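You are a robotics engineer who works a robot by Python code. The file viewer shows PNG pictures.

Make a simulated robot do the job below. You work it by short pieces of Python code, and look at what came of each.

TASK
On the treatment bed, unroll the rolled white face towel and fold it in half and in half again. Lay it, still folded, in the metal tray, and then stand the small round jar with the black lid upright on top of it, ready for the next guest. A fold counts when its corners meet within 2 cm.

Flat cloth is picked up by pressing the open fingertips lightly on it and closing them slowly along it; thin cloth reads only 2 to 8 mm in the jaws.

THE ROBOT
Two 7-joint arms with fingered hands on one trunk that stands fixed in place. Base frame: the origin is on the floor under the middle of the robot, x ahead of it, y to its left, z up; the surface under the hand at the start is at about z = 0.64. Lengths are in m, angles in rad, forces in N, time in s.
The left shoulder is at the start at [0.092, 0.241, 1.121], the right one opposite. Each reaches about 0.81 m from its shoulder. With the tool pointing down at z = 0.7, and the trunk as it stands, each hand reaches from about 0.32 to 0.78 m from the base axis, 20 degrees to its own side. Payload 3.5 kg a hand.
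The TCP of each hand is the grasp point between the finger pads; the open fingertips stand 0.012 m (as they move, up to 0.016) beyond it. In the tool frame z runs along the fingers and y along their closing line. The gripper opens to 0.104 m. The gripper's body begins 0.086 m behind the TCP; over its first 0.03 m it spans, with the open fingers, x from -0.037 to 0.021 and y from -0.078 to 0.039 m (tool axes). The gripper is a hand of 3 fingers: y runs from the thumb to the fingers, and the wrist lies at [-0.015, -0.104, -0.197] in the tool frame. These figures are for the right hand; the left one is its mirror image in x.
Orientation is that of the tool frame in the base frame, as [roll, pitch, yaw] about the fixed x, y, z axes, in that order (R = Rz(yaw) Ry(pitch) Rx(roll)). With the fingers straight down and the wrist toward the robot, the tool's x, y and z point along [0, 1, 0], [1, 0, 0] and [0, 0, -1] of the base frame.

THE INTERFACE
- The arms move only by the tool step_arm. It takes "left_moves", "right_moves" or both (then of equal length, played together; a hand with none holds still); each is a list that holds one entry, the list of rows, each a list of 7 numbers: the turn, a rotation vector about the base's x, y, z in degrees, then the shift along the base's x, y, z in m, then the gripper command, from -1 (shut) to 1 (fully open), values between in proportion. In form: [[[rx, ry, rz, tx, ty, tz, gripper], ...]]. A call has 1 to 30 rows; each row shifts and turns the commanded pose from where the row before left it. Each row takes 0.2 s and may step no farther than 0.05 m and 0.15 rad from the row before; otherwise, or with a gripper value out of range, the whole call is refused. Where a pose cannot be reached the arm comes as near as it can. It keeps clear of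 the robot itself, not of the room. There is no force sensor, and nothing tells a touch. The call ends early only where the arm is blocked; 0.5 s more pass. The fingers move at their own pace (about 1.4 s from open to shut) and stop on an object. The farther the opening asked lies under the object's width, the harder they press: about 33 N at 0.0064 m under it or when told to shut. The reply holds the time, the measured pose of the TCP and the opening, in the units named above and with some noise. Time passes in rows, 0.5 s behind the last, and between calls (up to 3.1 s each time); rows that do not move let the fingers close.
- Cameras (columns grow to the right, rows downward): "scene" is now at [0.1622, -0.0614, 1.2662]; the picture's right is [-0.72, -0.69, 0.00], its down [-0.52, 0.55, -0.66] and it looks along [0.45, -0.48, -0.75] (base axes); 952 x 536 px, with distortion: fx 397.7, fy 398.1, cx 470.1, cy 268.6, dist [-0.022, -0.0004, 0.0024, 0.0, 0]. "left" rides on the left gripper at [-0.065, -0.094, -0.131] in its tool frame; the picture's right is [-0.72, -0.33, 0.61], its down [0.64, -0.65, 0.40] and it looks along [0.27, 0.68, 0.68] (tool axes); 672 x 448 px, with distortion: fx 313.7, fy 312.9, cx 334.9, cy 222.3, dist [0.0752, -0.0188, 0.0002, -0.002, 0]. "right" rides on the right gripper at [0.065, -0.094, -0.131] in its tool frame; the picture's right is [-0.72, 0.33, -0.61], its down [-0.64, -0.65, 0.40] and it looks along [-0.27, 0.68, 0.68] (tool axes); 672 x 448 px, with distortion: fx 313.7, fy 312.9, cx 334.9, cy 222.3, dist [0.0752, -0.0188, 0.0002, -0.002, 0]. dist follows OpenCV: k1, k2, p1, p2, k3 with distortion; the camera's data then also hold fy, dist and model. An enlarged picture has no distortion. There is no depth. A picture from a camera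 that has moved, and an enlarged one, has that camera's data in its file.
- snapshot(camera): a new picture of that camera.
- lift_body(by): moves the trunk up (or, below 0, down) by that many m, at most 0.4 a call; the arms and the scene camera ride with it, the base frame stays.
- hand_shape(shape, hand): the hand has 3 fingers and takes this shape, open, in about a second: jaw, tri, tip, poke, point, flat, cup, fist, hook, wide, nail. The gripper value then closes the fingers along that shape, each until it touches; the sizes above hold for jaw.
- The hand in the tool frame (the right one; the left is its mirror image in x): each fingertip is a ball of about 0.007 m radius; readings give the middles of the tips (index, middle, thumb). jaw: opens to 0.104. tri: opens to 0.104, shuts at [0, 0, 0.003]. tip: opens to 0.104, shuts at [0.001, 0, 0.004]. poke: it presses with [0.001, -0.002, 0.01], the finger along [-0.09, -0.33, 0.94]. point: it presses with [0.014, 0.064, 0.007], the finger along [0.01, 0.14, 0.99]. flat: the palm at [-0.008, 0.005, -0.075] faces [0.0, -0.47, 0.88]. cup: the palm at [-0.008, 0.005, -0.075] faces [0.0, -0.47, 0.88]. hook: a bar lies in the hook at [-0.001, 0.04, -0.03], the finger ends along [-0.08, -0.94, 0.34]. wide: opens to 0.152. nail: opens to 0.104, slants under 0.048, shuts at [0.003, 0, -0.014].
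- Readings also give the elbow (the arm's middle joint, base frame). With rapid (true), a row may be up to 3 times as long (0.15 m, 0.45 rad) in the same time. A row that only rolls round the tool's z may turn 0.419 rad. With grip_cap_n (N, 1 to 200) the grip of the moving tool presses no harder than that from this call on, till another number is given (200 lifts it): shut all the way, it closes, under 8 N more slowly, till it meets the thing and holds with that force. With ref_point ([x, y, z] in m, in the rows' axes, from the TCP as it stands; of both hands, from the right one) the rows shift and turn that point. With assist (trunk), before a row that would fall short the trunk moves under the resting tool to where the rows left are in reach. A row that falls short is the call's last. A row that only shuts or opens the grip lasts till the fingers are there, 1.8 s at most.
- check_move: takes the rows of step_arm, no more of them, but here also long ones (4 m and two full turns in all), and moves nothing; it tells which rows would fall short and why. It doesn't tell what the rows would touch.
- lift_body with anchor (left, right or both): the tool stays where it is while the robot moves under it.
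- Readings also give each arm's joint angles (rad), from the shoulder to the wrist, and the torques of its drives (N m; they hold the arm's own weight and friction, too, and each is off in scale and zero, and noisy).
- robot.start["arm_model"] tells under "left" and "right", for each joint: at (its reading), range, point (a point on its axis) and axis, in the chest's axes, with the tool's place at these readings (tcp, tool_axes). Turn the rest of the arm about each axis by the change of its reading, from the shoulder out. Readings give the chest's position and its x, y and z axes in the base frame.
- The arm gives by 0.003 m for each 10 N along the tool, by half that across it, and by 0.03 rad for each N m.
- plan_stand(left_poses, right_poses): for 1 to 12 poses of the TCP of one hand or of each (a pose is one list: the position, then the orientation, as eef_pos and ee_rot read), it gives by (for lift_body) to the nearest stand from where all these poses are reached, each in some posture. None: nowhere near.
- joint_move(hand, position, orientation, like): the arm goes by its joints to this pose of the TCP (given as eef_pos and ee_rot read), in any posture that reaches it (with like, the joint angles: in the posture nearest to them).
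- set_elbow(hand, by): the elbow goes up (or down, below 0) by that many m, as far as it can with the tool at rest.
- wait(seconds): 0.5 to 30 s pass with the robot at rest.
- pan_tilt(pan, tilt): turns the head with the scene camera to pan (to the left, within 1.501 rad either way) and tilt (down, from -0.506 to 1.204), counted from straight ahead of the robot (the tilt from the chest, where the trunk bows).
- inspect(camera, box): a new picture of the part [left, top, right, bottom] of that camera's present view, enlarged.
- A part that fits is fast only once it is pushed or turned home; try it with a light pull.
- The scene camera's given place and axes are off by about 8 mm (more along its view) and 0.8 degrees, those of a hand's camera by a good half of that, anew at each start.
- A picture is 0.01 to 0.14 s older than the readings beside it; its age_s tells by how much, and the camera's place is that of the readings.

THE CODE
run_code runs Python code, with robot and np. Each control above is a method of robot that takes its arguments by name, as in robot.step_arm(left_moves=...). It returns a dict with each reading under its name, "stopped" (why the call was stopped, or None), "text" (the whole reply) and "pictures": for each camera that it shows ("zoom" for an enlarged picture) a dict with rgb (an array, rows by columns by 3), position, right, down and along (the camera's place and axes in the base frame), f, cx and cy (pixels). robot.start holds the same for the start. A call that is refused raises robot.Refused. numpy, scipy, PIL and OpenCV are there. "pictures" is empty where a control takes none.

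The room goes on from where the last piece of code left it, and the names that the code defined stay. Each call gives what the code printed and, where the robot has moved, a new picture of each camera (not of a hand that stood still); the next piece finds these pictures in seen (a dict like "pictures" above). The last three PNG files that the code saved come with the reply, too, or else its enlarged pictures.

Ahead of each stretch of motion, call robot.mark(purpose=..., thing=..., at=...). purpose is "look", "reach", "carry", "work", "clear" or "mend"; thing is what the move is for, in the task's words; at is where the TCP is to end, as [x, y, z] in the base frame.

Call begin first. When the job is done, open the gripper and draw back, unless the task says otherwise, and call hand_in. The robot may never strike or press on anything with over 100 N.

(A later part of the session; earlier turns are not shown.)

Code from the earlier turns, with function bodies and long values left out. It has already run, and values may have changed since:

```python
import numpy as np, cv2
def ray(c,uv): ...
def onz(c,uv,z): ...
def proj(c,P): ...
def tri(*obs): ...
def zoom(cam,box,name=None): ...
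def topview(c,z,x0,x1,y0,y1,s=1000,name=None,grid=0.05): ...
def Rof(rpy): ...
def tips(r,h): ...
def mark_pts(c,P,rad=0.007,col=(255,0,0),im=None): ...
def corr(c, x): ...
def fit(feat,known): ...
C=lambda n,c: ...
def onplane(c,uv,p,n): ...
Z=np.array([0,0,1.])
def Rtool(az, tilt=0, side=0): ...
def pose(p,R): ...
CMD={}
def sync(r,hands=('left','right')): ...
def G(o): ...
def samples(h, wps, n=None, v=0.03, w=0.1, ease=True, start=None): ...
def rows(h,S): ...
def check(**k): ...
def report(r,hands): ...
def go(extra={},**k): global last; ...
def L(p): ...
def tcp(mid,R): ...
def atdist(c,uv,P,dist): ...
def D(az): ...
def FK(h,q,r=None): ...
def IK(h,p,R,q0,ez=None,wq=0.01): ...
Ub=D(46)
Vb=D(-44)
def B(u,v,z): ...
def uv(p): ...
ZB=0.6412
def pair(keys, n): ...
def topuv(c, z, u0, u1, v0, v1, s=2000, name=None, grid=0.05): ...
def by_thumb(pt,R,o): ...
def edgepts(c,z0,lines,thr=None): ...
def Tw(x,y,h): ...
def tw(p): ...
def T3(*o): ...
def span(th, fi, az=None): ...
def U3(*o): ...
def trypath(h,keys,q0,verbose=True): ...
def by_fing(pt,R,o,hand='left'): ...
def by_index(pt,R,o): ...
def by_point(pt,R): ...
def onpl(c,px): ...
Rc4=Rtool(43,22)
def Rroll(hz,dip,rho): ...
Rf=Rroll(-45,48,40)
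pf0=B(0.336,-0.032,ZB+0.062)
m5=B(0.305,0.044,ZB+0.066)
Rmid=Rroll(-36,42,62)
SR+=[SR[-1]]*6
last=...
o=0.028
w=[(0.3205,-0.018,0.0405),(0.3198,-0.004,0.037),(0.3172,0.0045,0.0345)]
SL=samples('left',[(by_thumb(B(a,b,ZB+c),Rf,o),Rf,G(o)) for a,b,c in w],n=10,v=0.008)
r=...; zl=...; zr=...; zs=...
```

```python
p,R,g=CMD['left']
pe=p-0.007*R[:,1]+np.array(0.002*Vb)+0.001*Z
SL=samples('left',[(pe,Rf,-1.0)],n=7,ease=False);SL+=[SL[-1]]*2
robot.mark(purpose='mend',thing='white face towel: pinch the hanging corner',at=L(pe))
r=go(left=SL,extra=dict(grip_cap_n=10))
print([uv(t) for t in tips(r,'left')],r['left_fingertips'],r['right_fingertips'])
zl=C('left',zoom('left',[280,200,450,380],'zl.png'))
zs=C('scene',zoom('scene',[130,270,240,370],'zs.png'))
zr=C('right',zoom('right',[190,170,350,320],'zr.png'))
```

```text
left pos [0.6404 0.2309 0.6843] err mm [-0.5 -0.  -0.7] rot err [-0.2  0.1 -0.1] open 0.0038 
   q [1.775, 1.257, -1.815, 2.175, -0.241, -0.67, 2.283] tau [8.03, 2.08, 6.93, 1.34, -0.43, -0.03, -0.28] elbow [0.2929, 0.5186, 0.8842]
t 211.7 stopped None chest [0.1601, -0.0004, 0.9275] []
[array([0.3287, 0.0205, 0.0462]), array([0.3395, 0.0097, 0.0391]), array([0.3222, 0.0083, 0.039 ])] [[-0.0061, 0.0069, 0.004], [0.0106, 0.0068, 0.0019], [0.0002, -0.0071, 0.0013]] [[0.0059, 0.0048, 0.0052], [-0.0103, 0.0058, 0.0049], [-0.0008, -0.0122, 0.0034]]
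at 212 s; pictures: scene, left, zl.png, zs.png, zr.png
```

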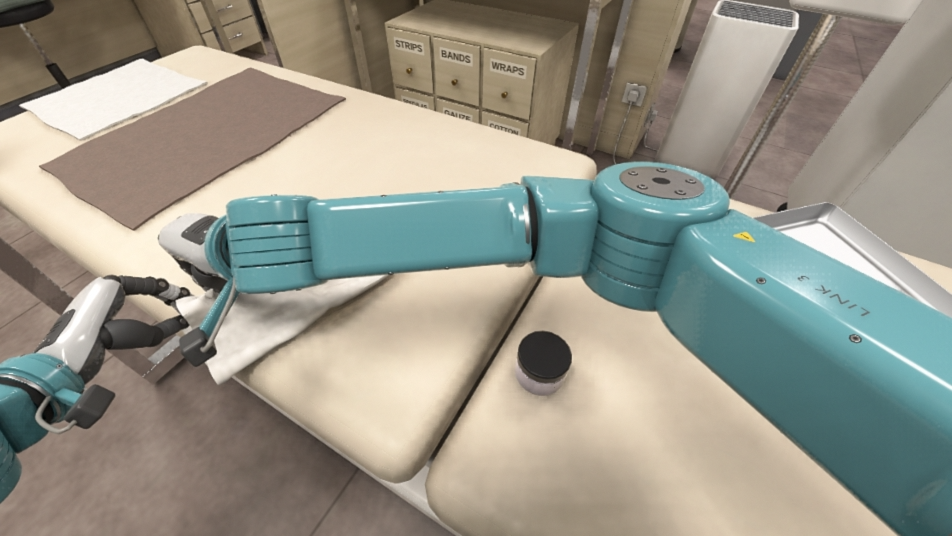

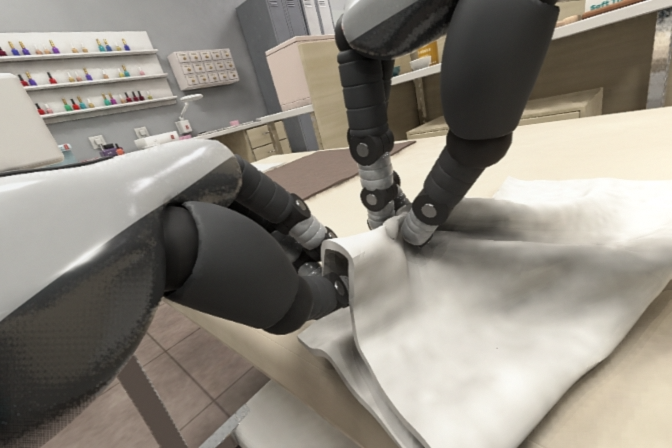

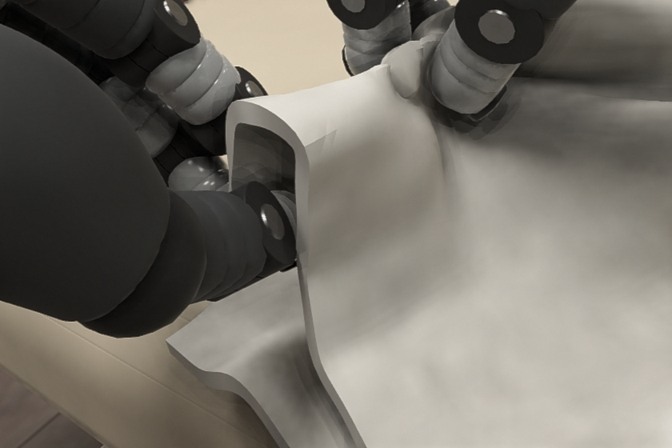

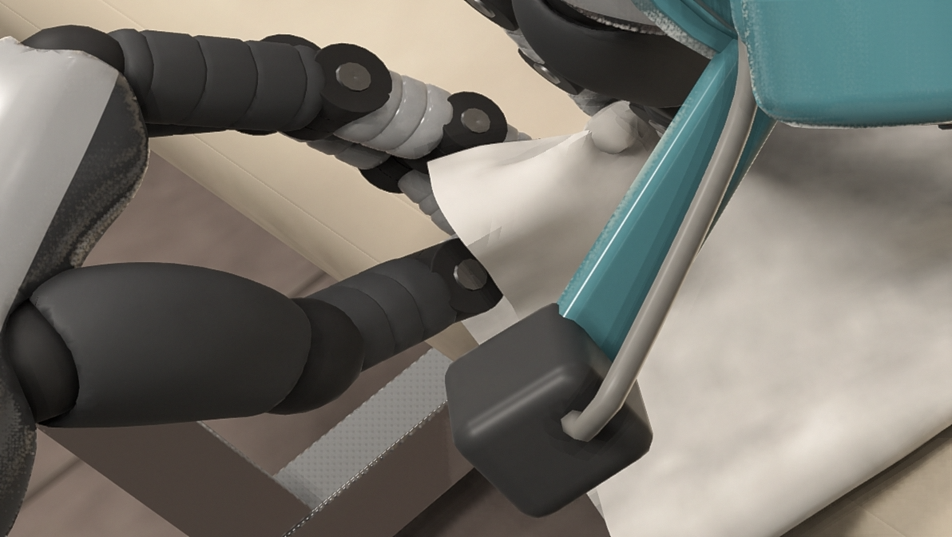

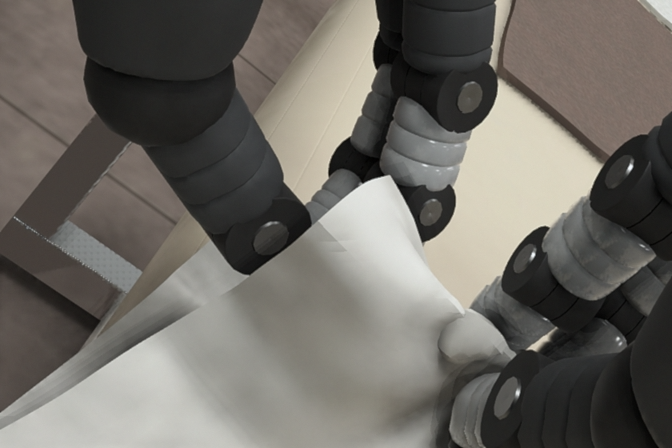

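```python
pr,Rr,_=CMD['right']
SR=samples('right',[(pr,Rr,G(0.024))],n=3,ease=False)
Rw=Rtool(48,14);pw=B(0.205,0.045,ZB+0.095)
SR+=samples('right',[(pr+0.028*Z-0.008*Ub,Rr,G(0.026)),(pw,Rw,G(0.01))],n=13,start=SR[-1])
Rg=Rroll(-30,42,62)
pl=B(0.356,0.008,ZB+0.066)
SL=[CMD['left']]*7+samples('left',[(B(0.345,0.009,ZB+0.052),Rroll(-38,45,50),-1.0),(pl,Rg,-1.0)],n=9)
print(np.round([Rg[:,1]@Ub,Rg[:,1]@Vb,Rg[2,1]],2))
r=check(left=SL,right=SR)
if 'every row' in r['text']:
    robot.mark(purpose='mend',thing='white face towel: spread the top layer by its corner',at=L(pl))
    r=go(left=SL,right=SR)
    print([uv(t) for t in tips(r,'left')],r['left_fingertips'])
    zs=C('scene',zoom('scene',[130,190,440,410],'zs.png'))
```

```text
[0.6  0.46 0.66]
every row is in reach
left fingertips at the last pose, as now bent (base frame): [[0.663, 0.248, 0.71], [0.665, 0.264, 0.706], [0.652, 0.253, 0.7]]
right fingertips at the last pose, as now bent (base frame): [[0.58, 0.127, 0.733], [0.592, 0.116, 0.733], [0.574, 0.11, 0.73]]
left pos [0.6555 0.2543 0.7071] err mm [-2.6  0.8 -0.1] rot err [ 0.  -0.1 -0.2] open 0.0037 
   q [1.745, 1.278, -1.824, 2.145, -0.609, -0.731, 2.358] tau [7.58, 2.19, 6.88, 1.18, -0.45, -0.34, -0.23] elbow [0.2868, 0.522, 0.8785]
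right pos [0.58   0.1191 0.7367] err mm [ 0.2 -0.1  0.5] rot err [ 0.  -0.2 -0.1] open 0.0106 
   q [1.918, 0.227, -1.504, 1.857, 0.784, -1.044, 0.956] tau [13.68, -1.27, 6.85, 0.07, -0.37, 0.45, 0.01] elbow [0.4754, -0.2832, 0.8866]
t 216.4 stopped None chest [0.1594, -0.0009, 0.927] []
[array([0.3569, 0.0151, 0.0699]), array([0.3674, 0.0048, 0.0639]), array([0.3509, 0.0032, 0.0603])] [[-0.0046, 0.0083, 0.0045], [0.011, 0.0059, 0.003], [0.0002, -0.0071, 0.0013]]
at 216 s; pictures: scene, right, left, zs.png
```

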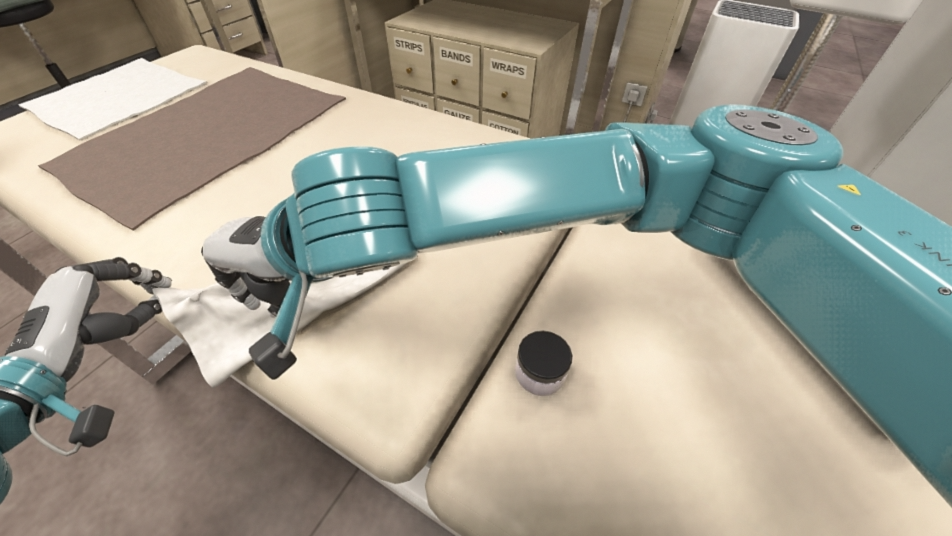

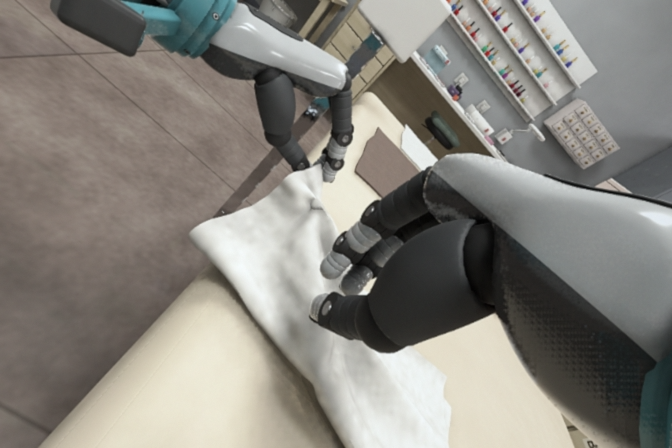

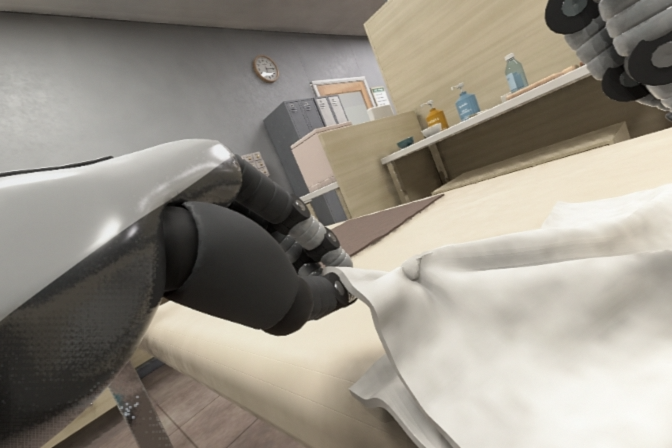

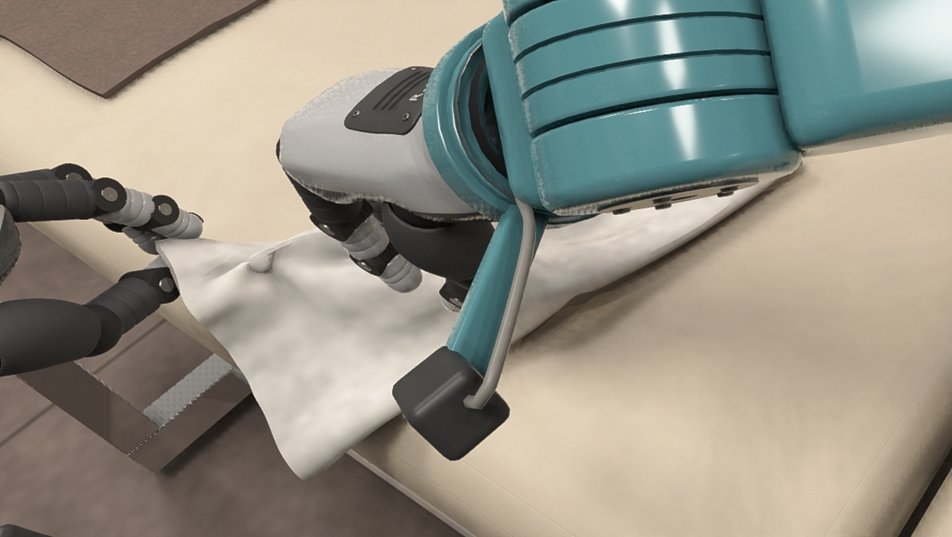

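```python
zl=C('left',zoom('left',[310,170,672,448],'zl.png'))
zr=C('right',zoom('right',[170,150,470,448],'zr.png'))
zr2=C('right',zoom('right',[330,335,480,448],'zr2.png'))
Rq_=C('right',seen['right']);Lq_=C('left',seen['left']);Sq_=C('scene',seen['scene'])
print('K3',U3((Rq_,(447,378)),(Lq_,(558,202))))
print('K2',uv(onz(Lq_,(351,392),ZB+0.001)))
print('apex',U3((Rq_,(191,234)),(Sq_,(211,386))))
print('knot',U3((Lq_,(413,268)),(Sq_,(198,297))))
```

```text
K3 (array([0.3151, 0.2745, 0.0109]), [0.0007, 0.0007])
K2 [ 0.368  -0.0064  0.001 ]
apex (array([ 0.2682, -0.0357, -0.0136]), [0.0005, 0.0005])
knot (array([0.3187, 0.0249, 0.0576]), [0.0006, 0.0006])
at 216 s; pictures: zl.png, zr.png, zr2.png
```

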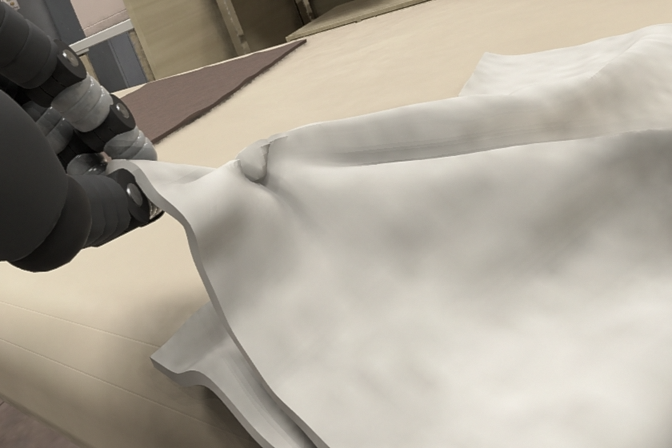

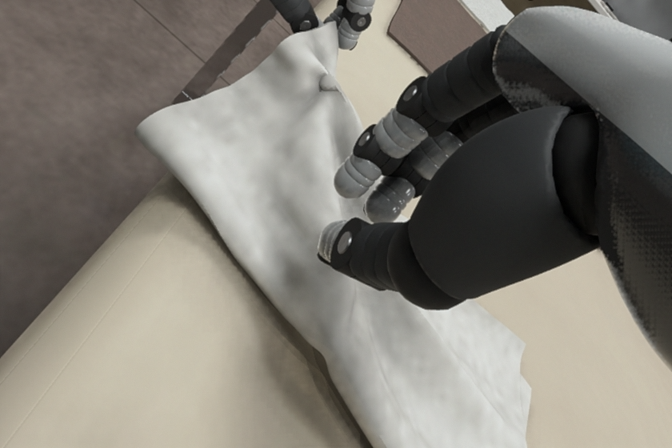

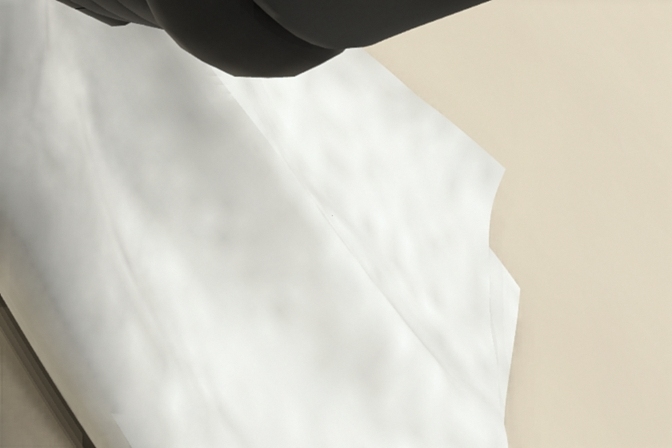

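```python
print('K3',uv(onz(zr2,(504,169),ZB+0.011)),'K1',uv(onz(zr2,(519,290),ZB+0.003)),uv(onz(zr2,(503,425),ZB+0.005)))
a=topuv(Rq_,ZB+0.008,0.12,0.40,-0.06,0.34,s=2200,name='t.png',grid=0.02)
zl=C('left',zoom('left',[520,170,672,270],'zl.png'))
zs=C('scene',zoom('scene',[280,230,440,350],'zs.png'))
```

```text
K3 [0.317  0.2749 0.011 ] K1 [0.2919 0.2886 0.003 ] [0.2502 0.273  0.005 ]
at 216 s; pictures: t.png, zl.png, zs.png
```

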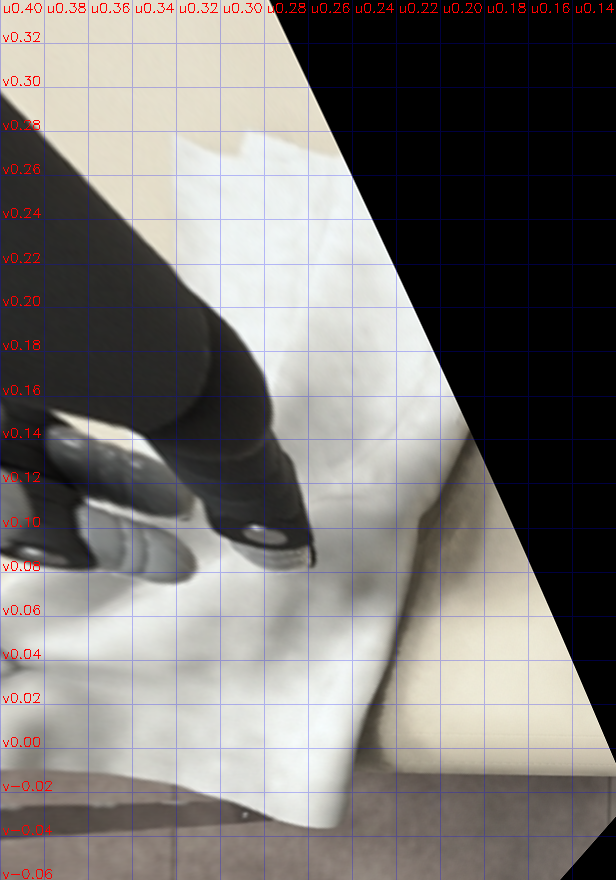

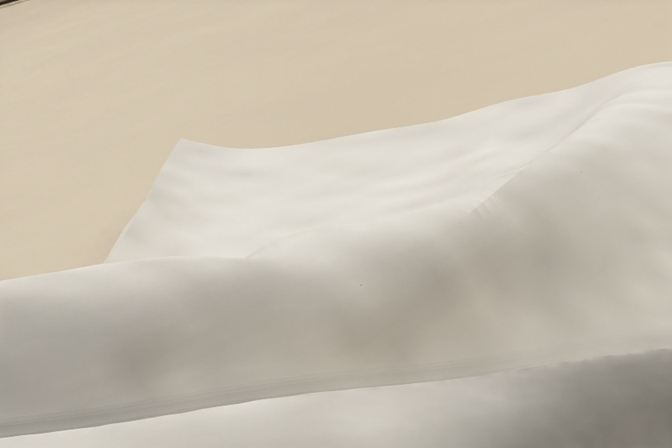

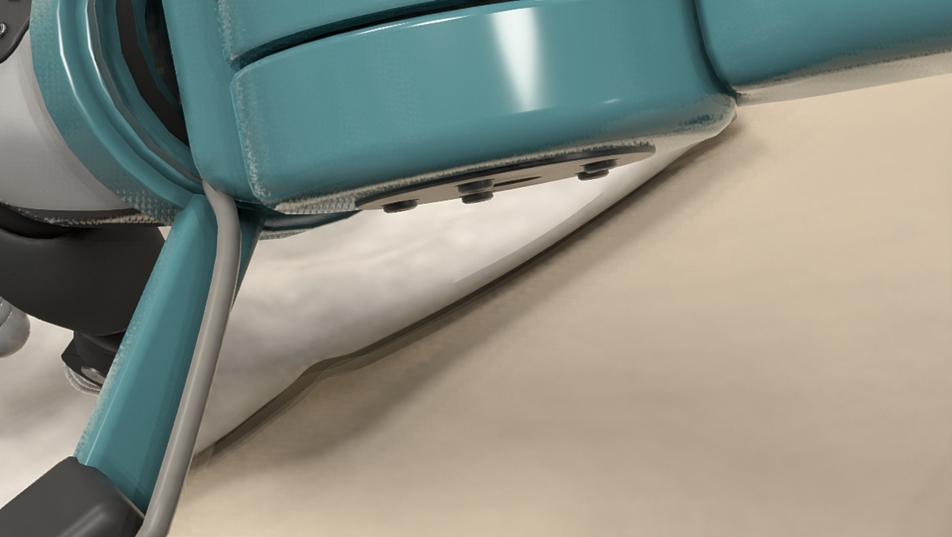

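```python
Rw=Rtool(60,16);pw=B(0.175,0.225,ZB+0.085)
SR=samples('right',[(pw,Rw,G(0.004))],n=9)
r=check(right=SR)
if 'every row' in r['text']:
    robot.mark(purpose='mend',thing='white face towel: far top corner',at=L(pw))
    r=go(right=SR)
    Rq_=C('right',robot.snapshot(camera='right')['pictures']['right'])
    zr=C('right',zoom('right',[170,170,470,448],'zr.png'))
    zs=C('scene',zoom('scene',[130,190,440,410],'zs.png'))
    a=topuv(Rq_,ZB+0.008,0.12,0.40,-0.06,0.34,s=2200,name='t.png',grid=0.02)
```

```text
every row is in reach
right fingertips at the last pose, as now bent (base frame): [[0.69, -0.014, 0.726], [0.704, -0.023, 0.726], [0.683, -0.038, 0.72]]
right pos [ 0.688  -0.0287  0.7254] err mm [-0.4 -1.3 -0.8] rot err [ 0.3  0.  -0.3] open 0.0042 
   q [1.923, 0.592, -1.508, 1.567, 1.576, -0.646, -0.117] tau [14.52, -0.11, 6.99, 0.49, 0.04, 0.71, 0.09] elbow [0.4447, -0.386, 0.8894]
t 218.8 stopped None chest [0.1614, 0.0001, 0.926] []
at 219 s; pictures: scene, right, zr.png, zs.png, t.png
```

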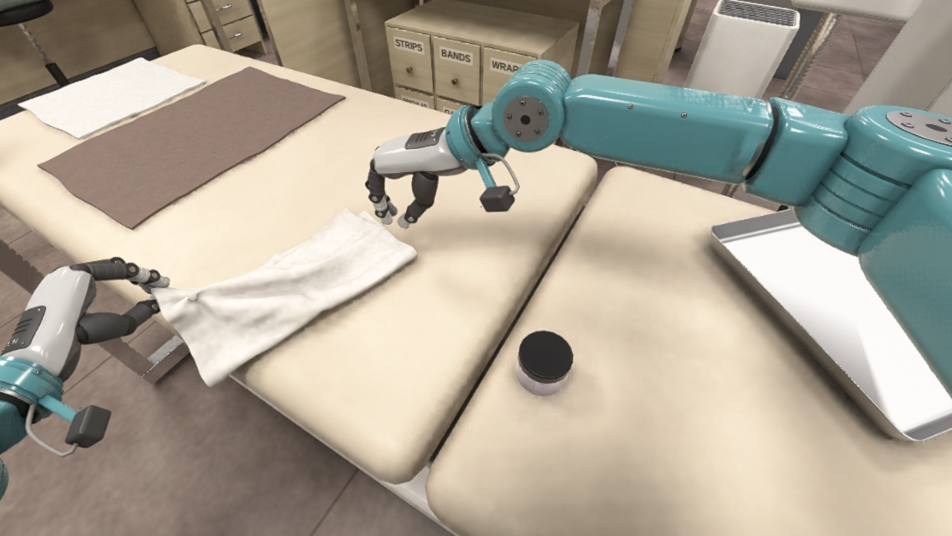

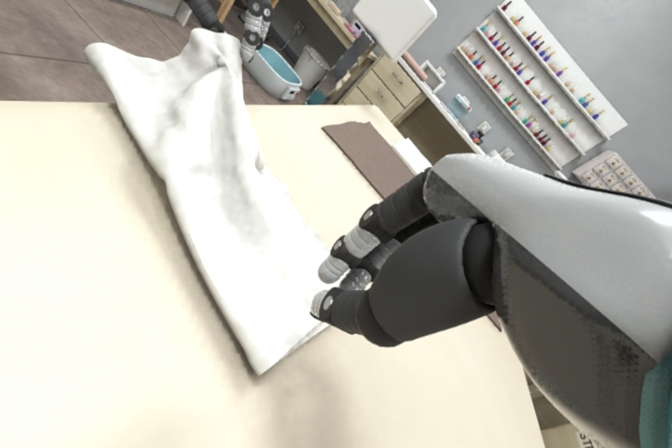

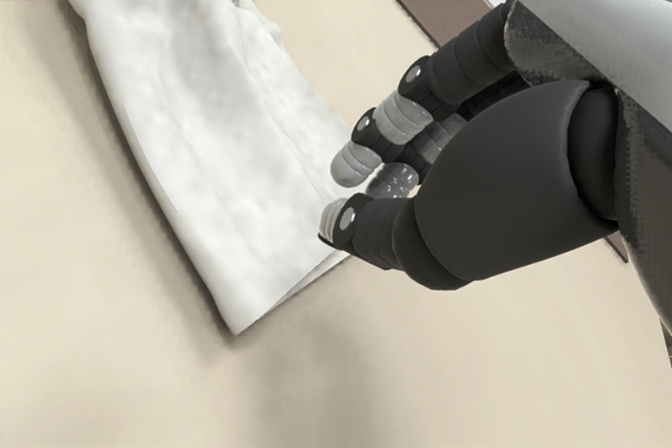

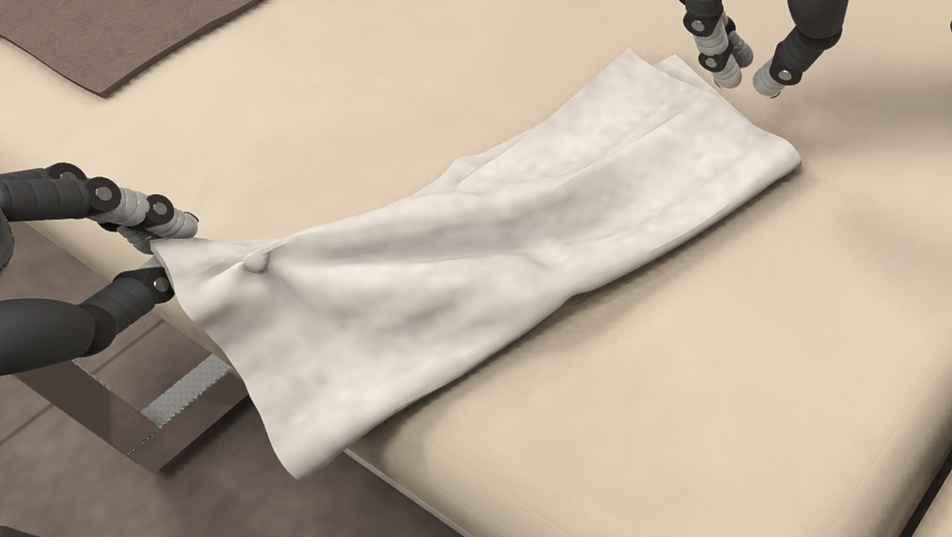

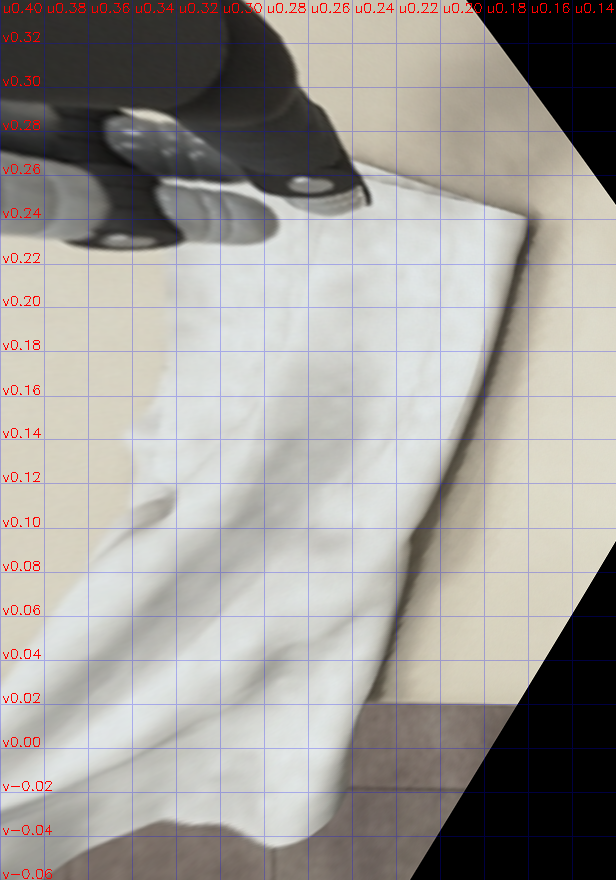

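```python
zs=C('scene',zoom('scene',[130,190,440,410]))
a=topuv(zs,ZB+0.008,0.12,0.42,-0.06,0.34,s=2200,name='t.png',grid=0.02)
z2=C('scene',zoom('scene',[290,195,430,285],'zs2.png'))
for nm,px,h in[('K3',(629,49),0.011),('K1',(675,55),0.005),('far apex',(802,162),0.009),('kink',(568,298),0.008),('bump',(462,157),0.018),('near apex',(300,479),-0.005)]:
    print(nm,uv(onz(zs,px,ZB+h)))
Lq_=C('left',robot.snapshot(camera='left')['pictures']['left'])
print('K3',U3((zs,(629,49)),(Lq_,(558,202))))
```

```text
K3 [0.3161 0.2679 0.011 ]
K1 [0.2911 0.2829 0.005 ]
far apex [0.1593 0.2399 0.009 ]
kink [0.2124 0.0986 0.008 ]
bump [0.3296 0.1398 0.018 ]
near apex [ 0.2594 -0.0361 -0.005 ]
K3 (array([0.3137, 0.2665, 0.0121]), [0.0009, 0.0009])
at 219 s; pictures: t.png, zs2.png
```

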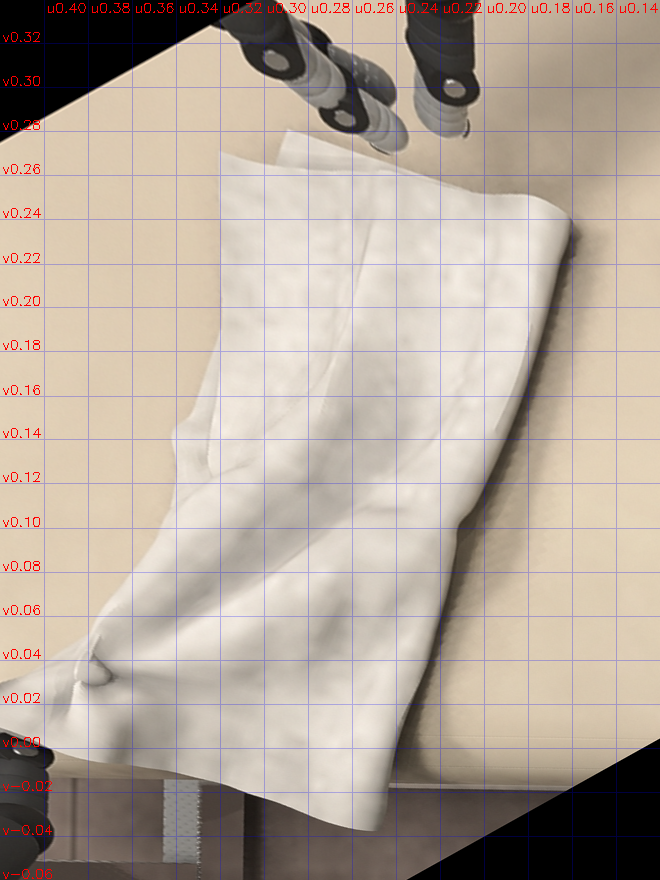

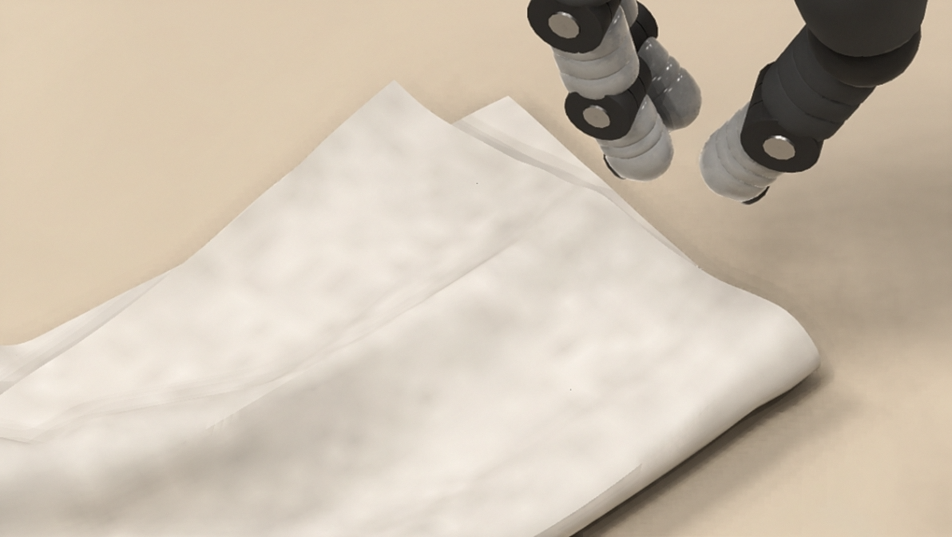

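```python
Rd=Rtool(36,3)
md=B(0.2225,0.135,ZB+0.0128)
SR=samples('right',[(tcp(md,Rd)+0.035*Z,Rd,G(0.008)),(tcp(md,Rd),Rd,G(0.008))],n=10)
dv=-0.065*Ub+0.007*Vb
SR2=samples('right',[(tcp(md,Rd)+dv,Rd,G(0.008))],n=10,start=SR[-1])
pl,Rl,gl=CMD['left']
SL=[CMD['left']]*10+samples('left',[(pl+dv,Rl,gl)],n=10)
r=check(left=SL,right=SR+SR2)
if 'every row' in r['text']:
    robot.mark(purpose='mend',thing='white face towel: slide it within reach',at=L(SR2[-1][0]))
    r=go(left=SL,right=SR+SR2)
    print([uv(t) for t in tips(r,'right')],r['left_opening'])
    zs=C('scene',zoom('scene',[160,210,470,430],'zs.png'))
    zr=C('right',zoom('right',[250,250,560,448],'zr.png'))
```

```text
every row is in reach
left fingertips at the last pose, as now bent (base frame): [[0.624, 0.197, 0.711], [0.624, 0.213, 0.705], [0.612, 0.201, 0.7]]
right fingertips at the last pose, as now bent (base frame): [[0.62, 0.027, 0.654], [0.631, 0.014, 0.654], [0.609, 0.011, 0.654]]
left pos [0.6151 0.2009 0.7068] err mm [-2.8 -1.  -0.4] rot err [ 0.  -0.1 -0.2] open 0.0037 
   q [1.684, 1.213, -1.824, 2.328, -0.559, -0.967, 2.224] tau [7.18, 2.75, 6.27, 1.7, -0.68, -0.13, -0.22] elbow [0.2973, 0.514, 0.8631]
right pos [0.6163 0.0166 0.6582] err mm [-0.1 -0.9  0.7] rot err [-0.1 -0.3 -0.1] open 0.0075 
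   q [1.944, 0.398, -1.689, 1.82, 0.866, -1.007, 1.016] tau [13.15, -0.92, 6.24, 0.07, -0.2, 0.25, -0.02] elbow [0.4653, -0.3321, 0.8866]
t 223.3 stopped None chest [0.1597, 0.0002, 0.9255] []
[array([0.1646, 0.1377, 0.0148]), array([0.1645, 0.1548, 0.0147]), array([0.1499, 0.1416, 0.0153])] 0.0037
at 223 s; pictures: scene, right, left, zs.png, zr.png
```

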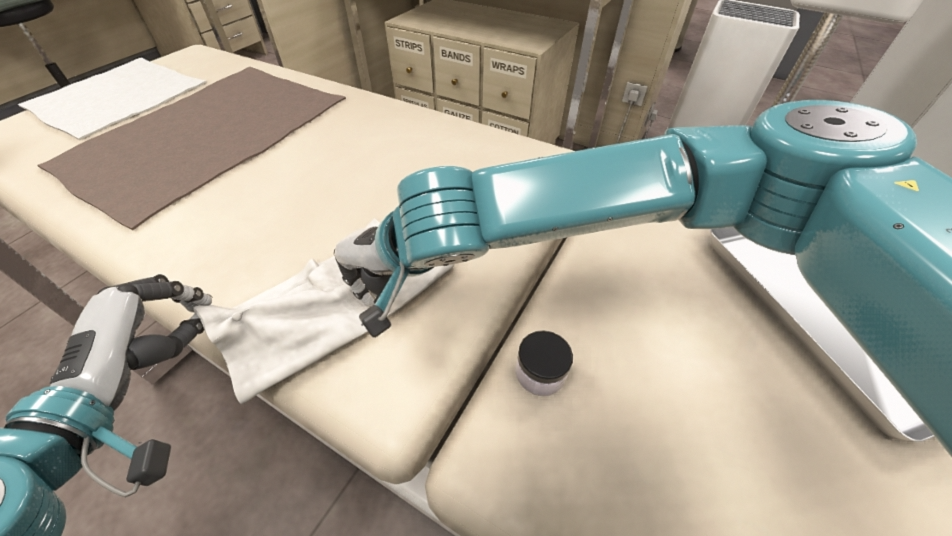

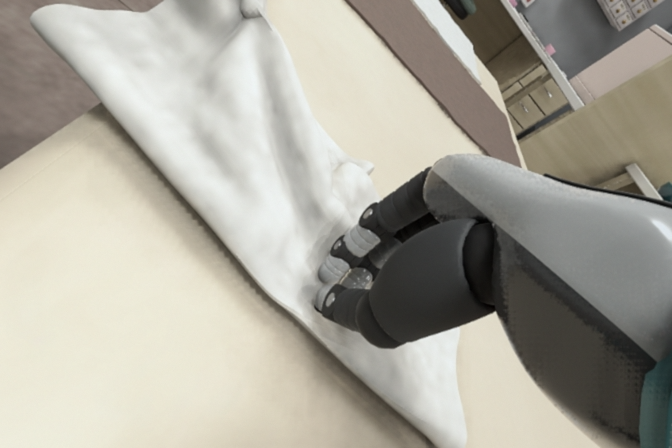

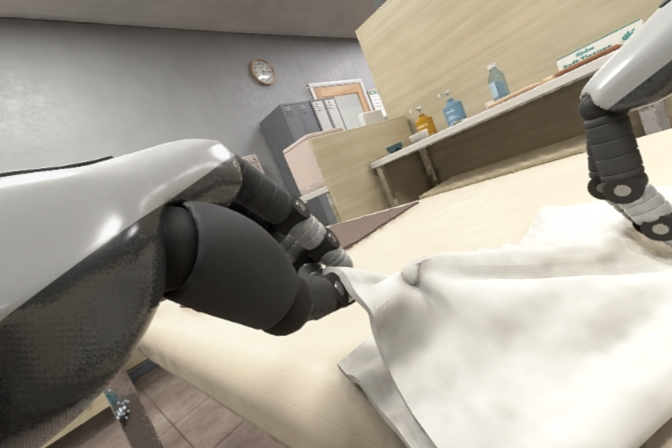

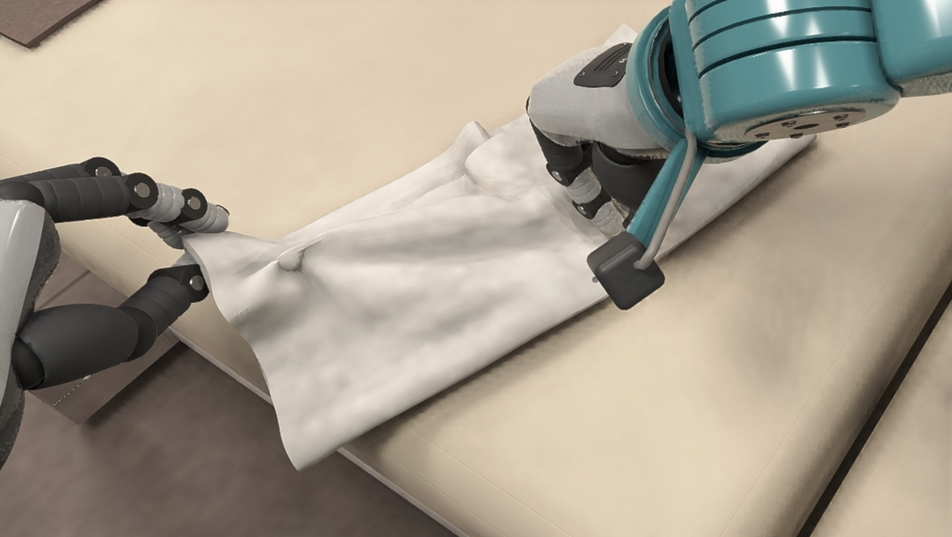

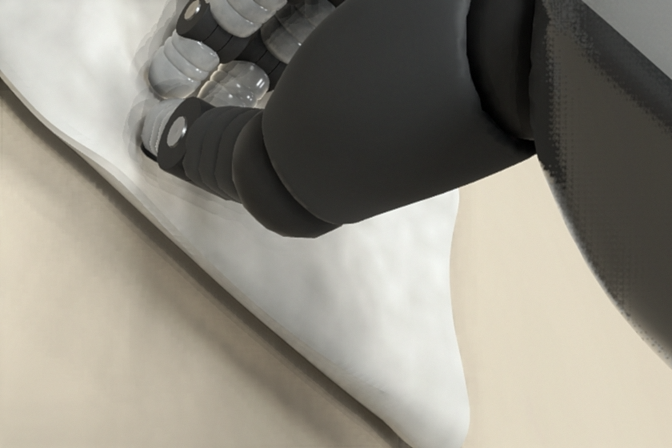

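```python
pr,Rr,_=CMD['right']
Rw=Rtool(36,2);pw=B(0.20,0.262,ZB+0.075)
SR=samples('right',[(pr+0.03*Z,Rr,G(0.008)),(pw,Rw,G(0.035))],n=9)
r=check(right=SR)
if 'every row' in r['text']:
    robot.mark(purpose='mend',thing='white face towel: far top corner',at=L(pw))
    r=go(right=SR)
    zs=C('scene',zoom('scene',[160,190,470,430],'zs.png'))
    z2=C('scene',zoom('scene',[330,195,470,295],'zs2.png'))
    a=topuv(zs,ZB+0.008,0.06,0.36,-0.06,0.34,s=2200,name='t.png',grid=0.02)
```

```text
every row is in reach
right fingertips at the last pose, as now bent (base frame): [[0.736, -0.026, 0.713], [0.747, -0.039, 0.713], [0.727, -0.04, 0.715]]
right pos [ 0.7326 -0.0352  0.7164] err mm [ 0.2 -0.1  0.2] rot err [ 0.  -0.2 -0. ] open 0.0341 
   q [2.019, 0.38, -1.588, 1.347, 1.297, -0.911, 0.435] tau [16.09, -0.07, 6.37, 0.18, -0.2, 0.64, 0.1] elbow [0.4674, -0.3234, 0.9175]
t 225.7 stopped None chest [0.1591, 0.0006, 0.9282] []
at 226 s; pictures: scene, right, zs.png, zs2.png, t.png
```

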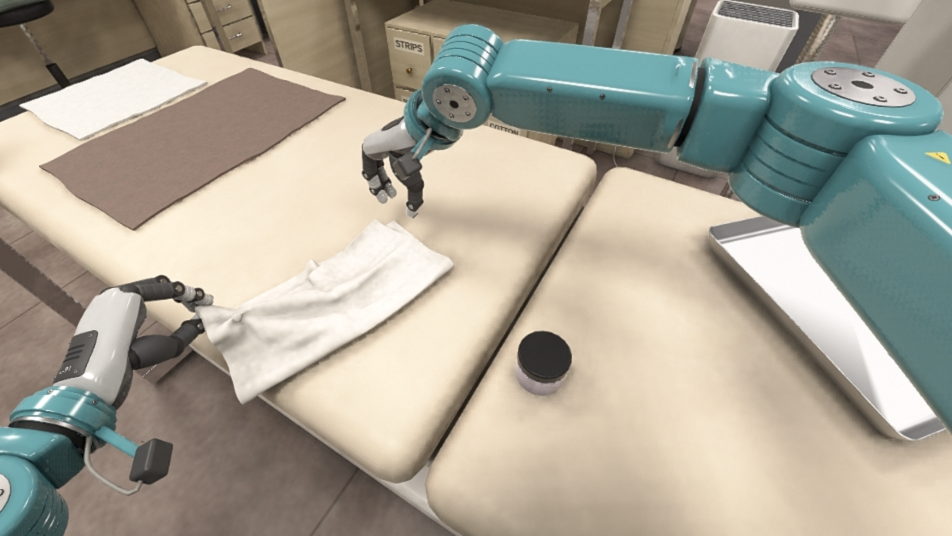

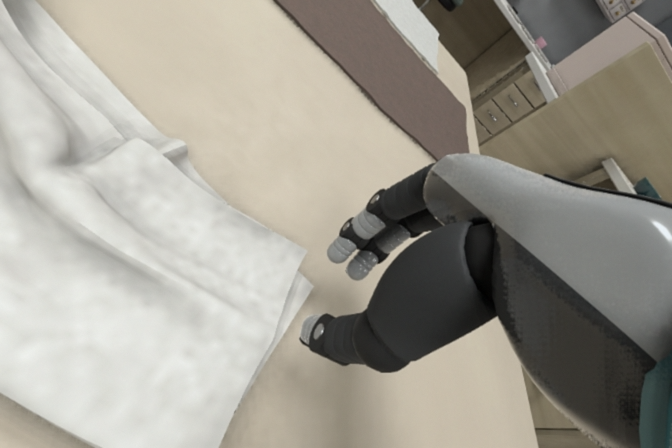

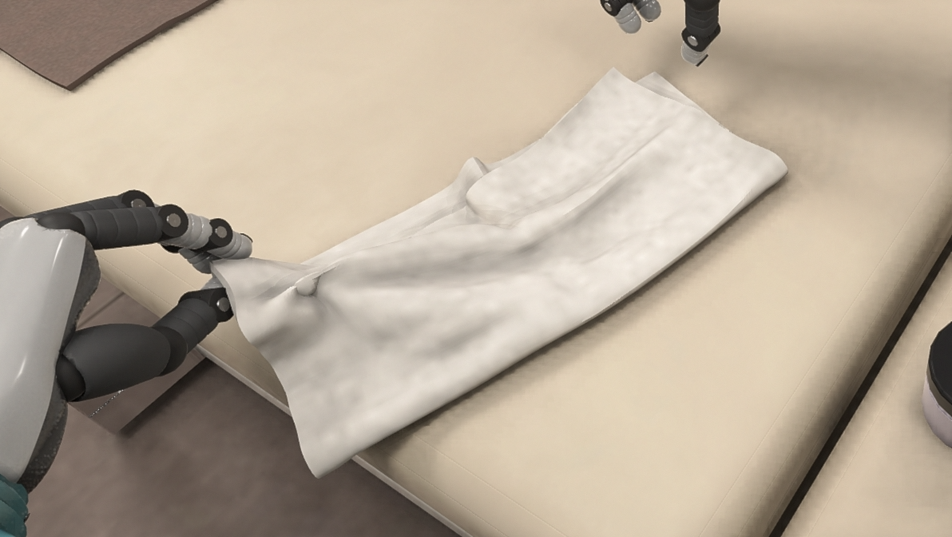

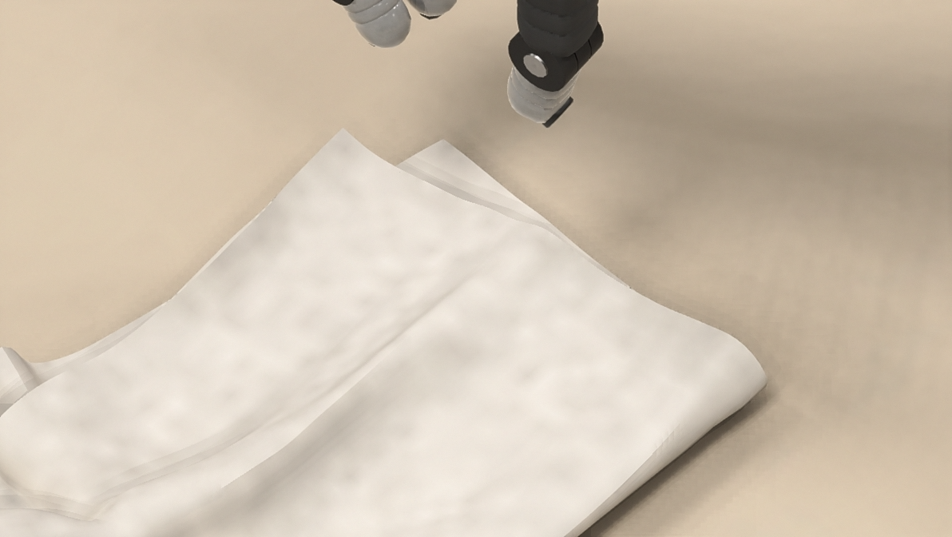

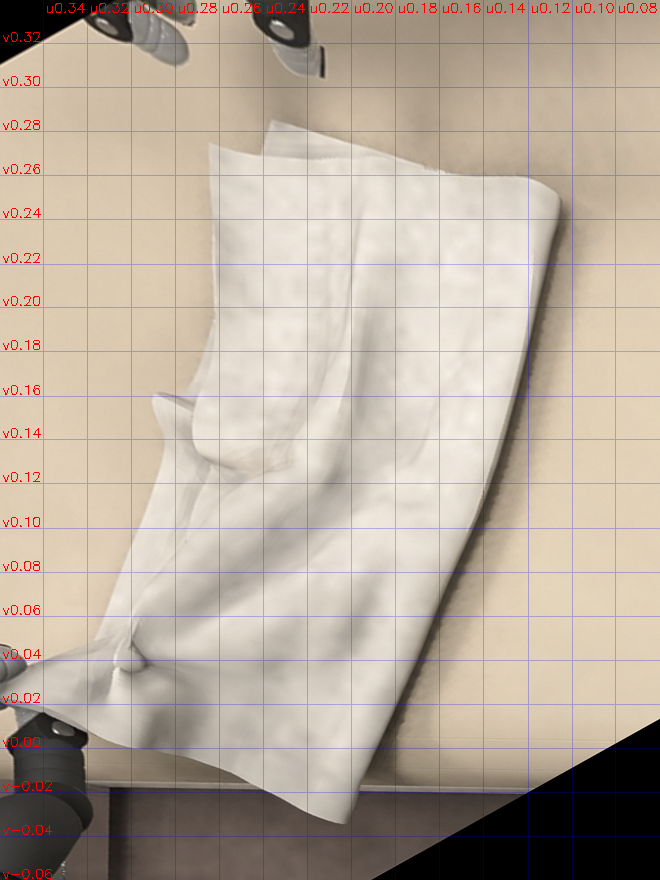

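```python
Rq_=C('right',seen['right'])
print('K3',uv(onz(z2,(344,128),ZB+0.012)),U3((z2,(344,128)),(Rq_,(306,251))),'K1',uv(onz(z2,(444,140),ZB+0.005)),U3((z2,(444,140)),(Rq_,(314,288))))
th0=B(0.234,0.252,ZB+0.0122);fi0=th0+0.049*D(30);fi0[2]=ZB+0.0095
th1=B(0.205,0.270,ZB+0.0122);fi1=th1+0.049*D(20);fi1[2]=ZB+0.0095
a0=span(th0,fi0);a1=span(th1,fi1)
SR=samples('right',[(a0[0]+0.028*Z,a0[1],a0[2]),a0],n=8)
SR+=samples('right',[a1],n=8,start=SR[-1])
r=check(right=SR)
if 'every row' in r['text']:
    robot.mark(purpose='mend',thing='white face towel: straighten the strip',at=L(a1[0]))
    r=go(right=SR)
    print([uv(t) for t in tips(r,'right')],r['right_fingertips'])
    zs=C('scene',zoom('scene',[160,190,470,430],'zs.png'))
    zr=C('right',zoom('right',[230,200,400,380],'zr.png'))
    z2=C('scene',zoom('scene',[350,190,450,260],'zs2.png'))
```

```text
K3 [0.2608 0.2718 0.012 ] (array([0.2529, 0.2654, 0.0197]), [0.001, 0.001]) K1 [0.2379 0.2876 0.005 ] (array([0.2376, 0.2894, 0.0035]), [0.0014, 0.0014])
every row is in reach
right fingertips at the last pose, as now bent (base frame): [[0.786, -0.015, 0.649], [0.792, -0.031, 0.649], [0.742, -0.038, 0.653]]
right pos [ 0.7637 -0.0285  0.6546] err mm [-1.1  0.2 -0.4] rot err [ 0.3  0.  -0.1] open 0.0336 
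   q [1.963, 0.175, -1.67, 1.026, 1.229, -0.937, 0.642] tau [15.64, 0.04, 4.61, -0.71, -0.18, 0.08, -0.09] elbow [0.4794, -0.2639, 0.8931]
t 229.4 stopped None chest [0.1611, 0.0003, 0.927] []
[array([0.252 , 0.2851, 0.0082]), array([0.2436, 0.3004, 0.0076]), array([0.2028, 0.2688, 0.0112])] [[0.0065, 0.0254, 0.0039], [-0.0109, 0.0246, 0.0044], [-0.0005, -0.026, 0.0036]]
at 229 s; pictures: scene, right, zs.png, zr.png, zs2.png
```

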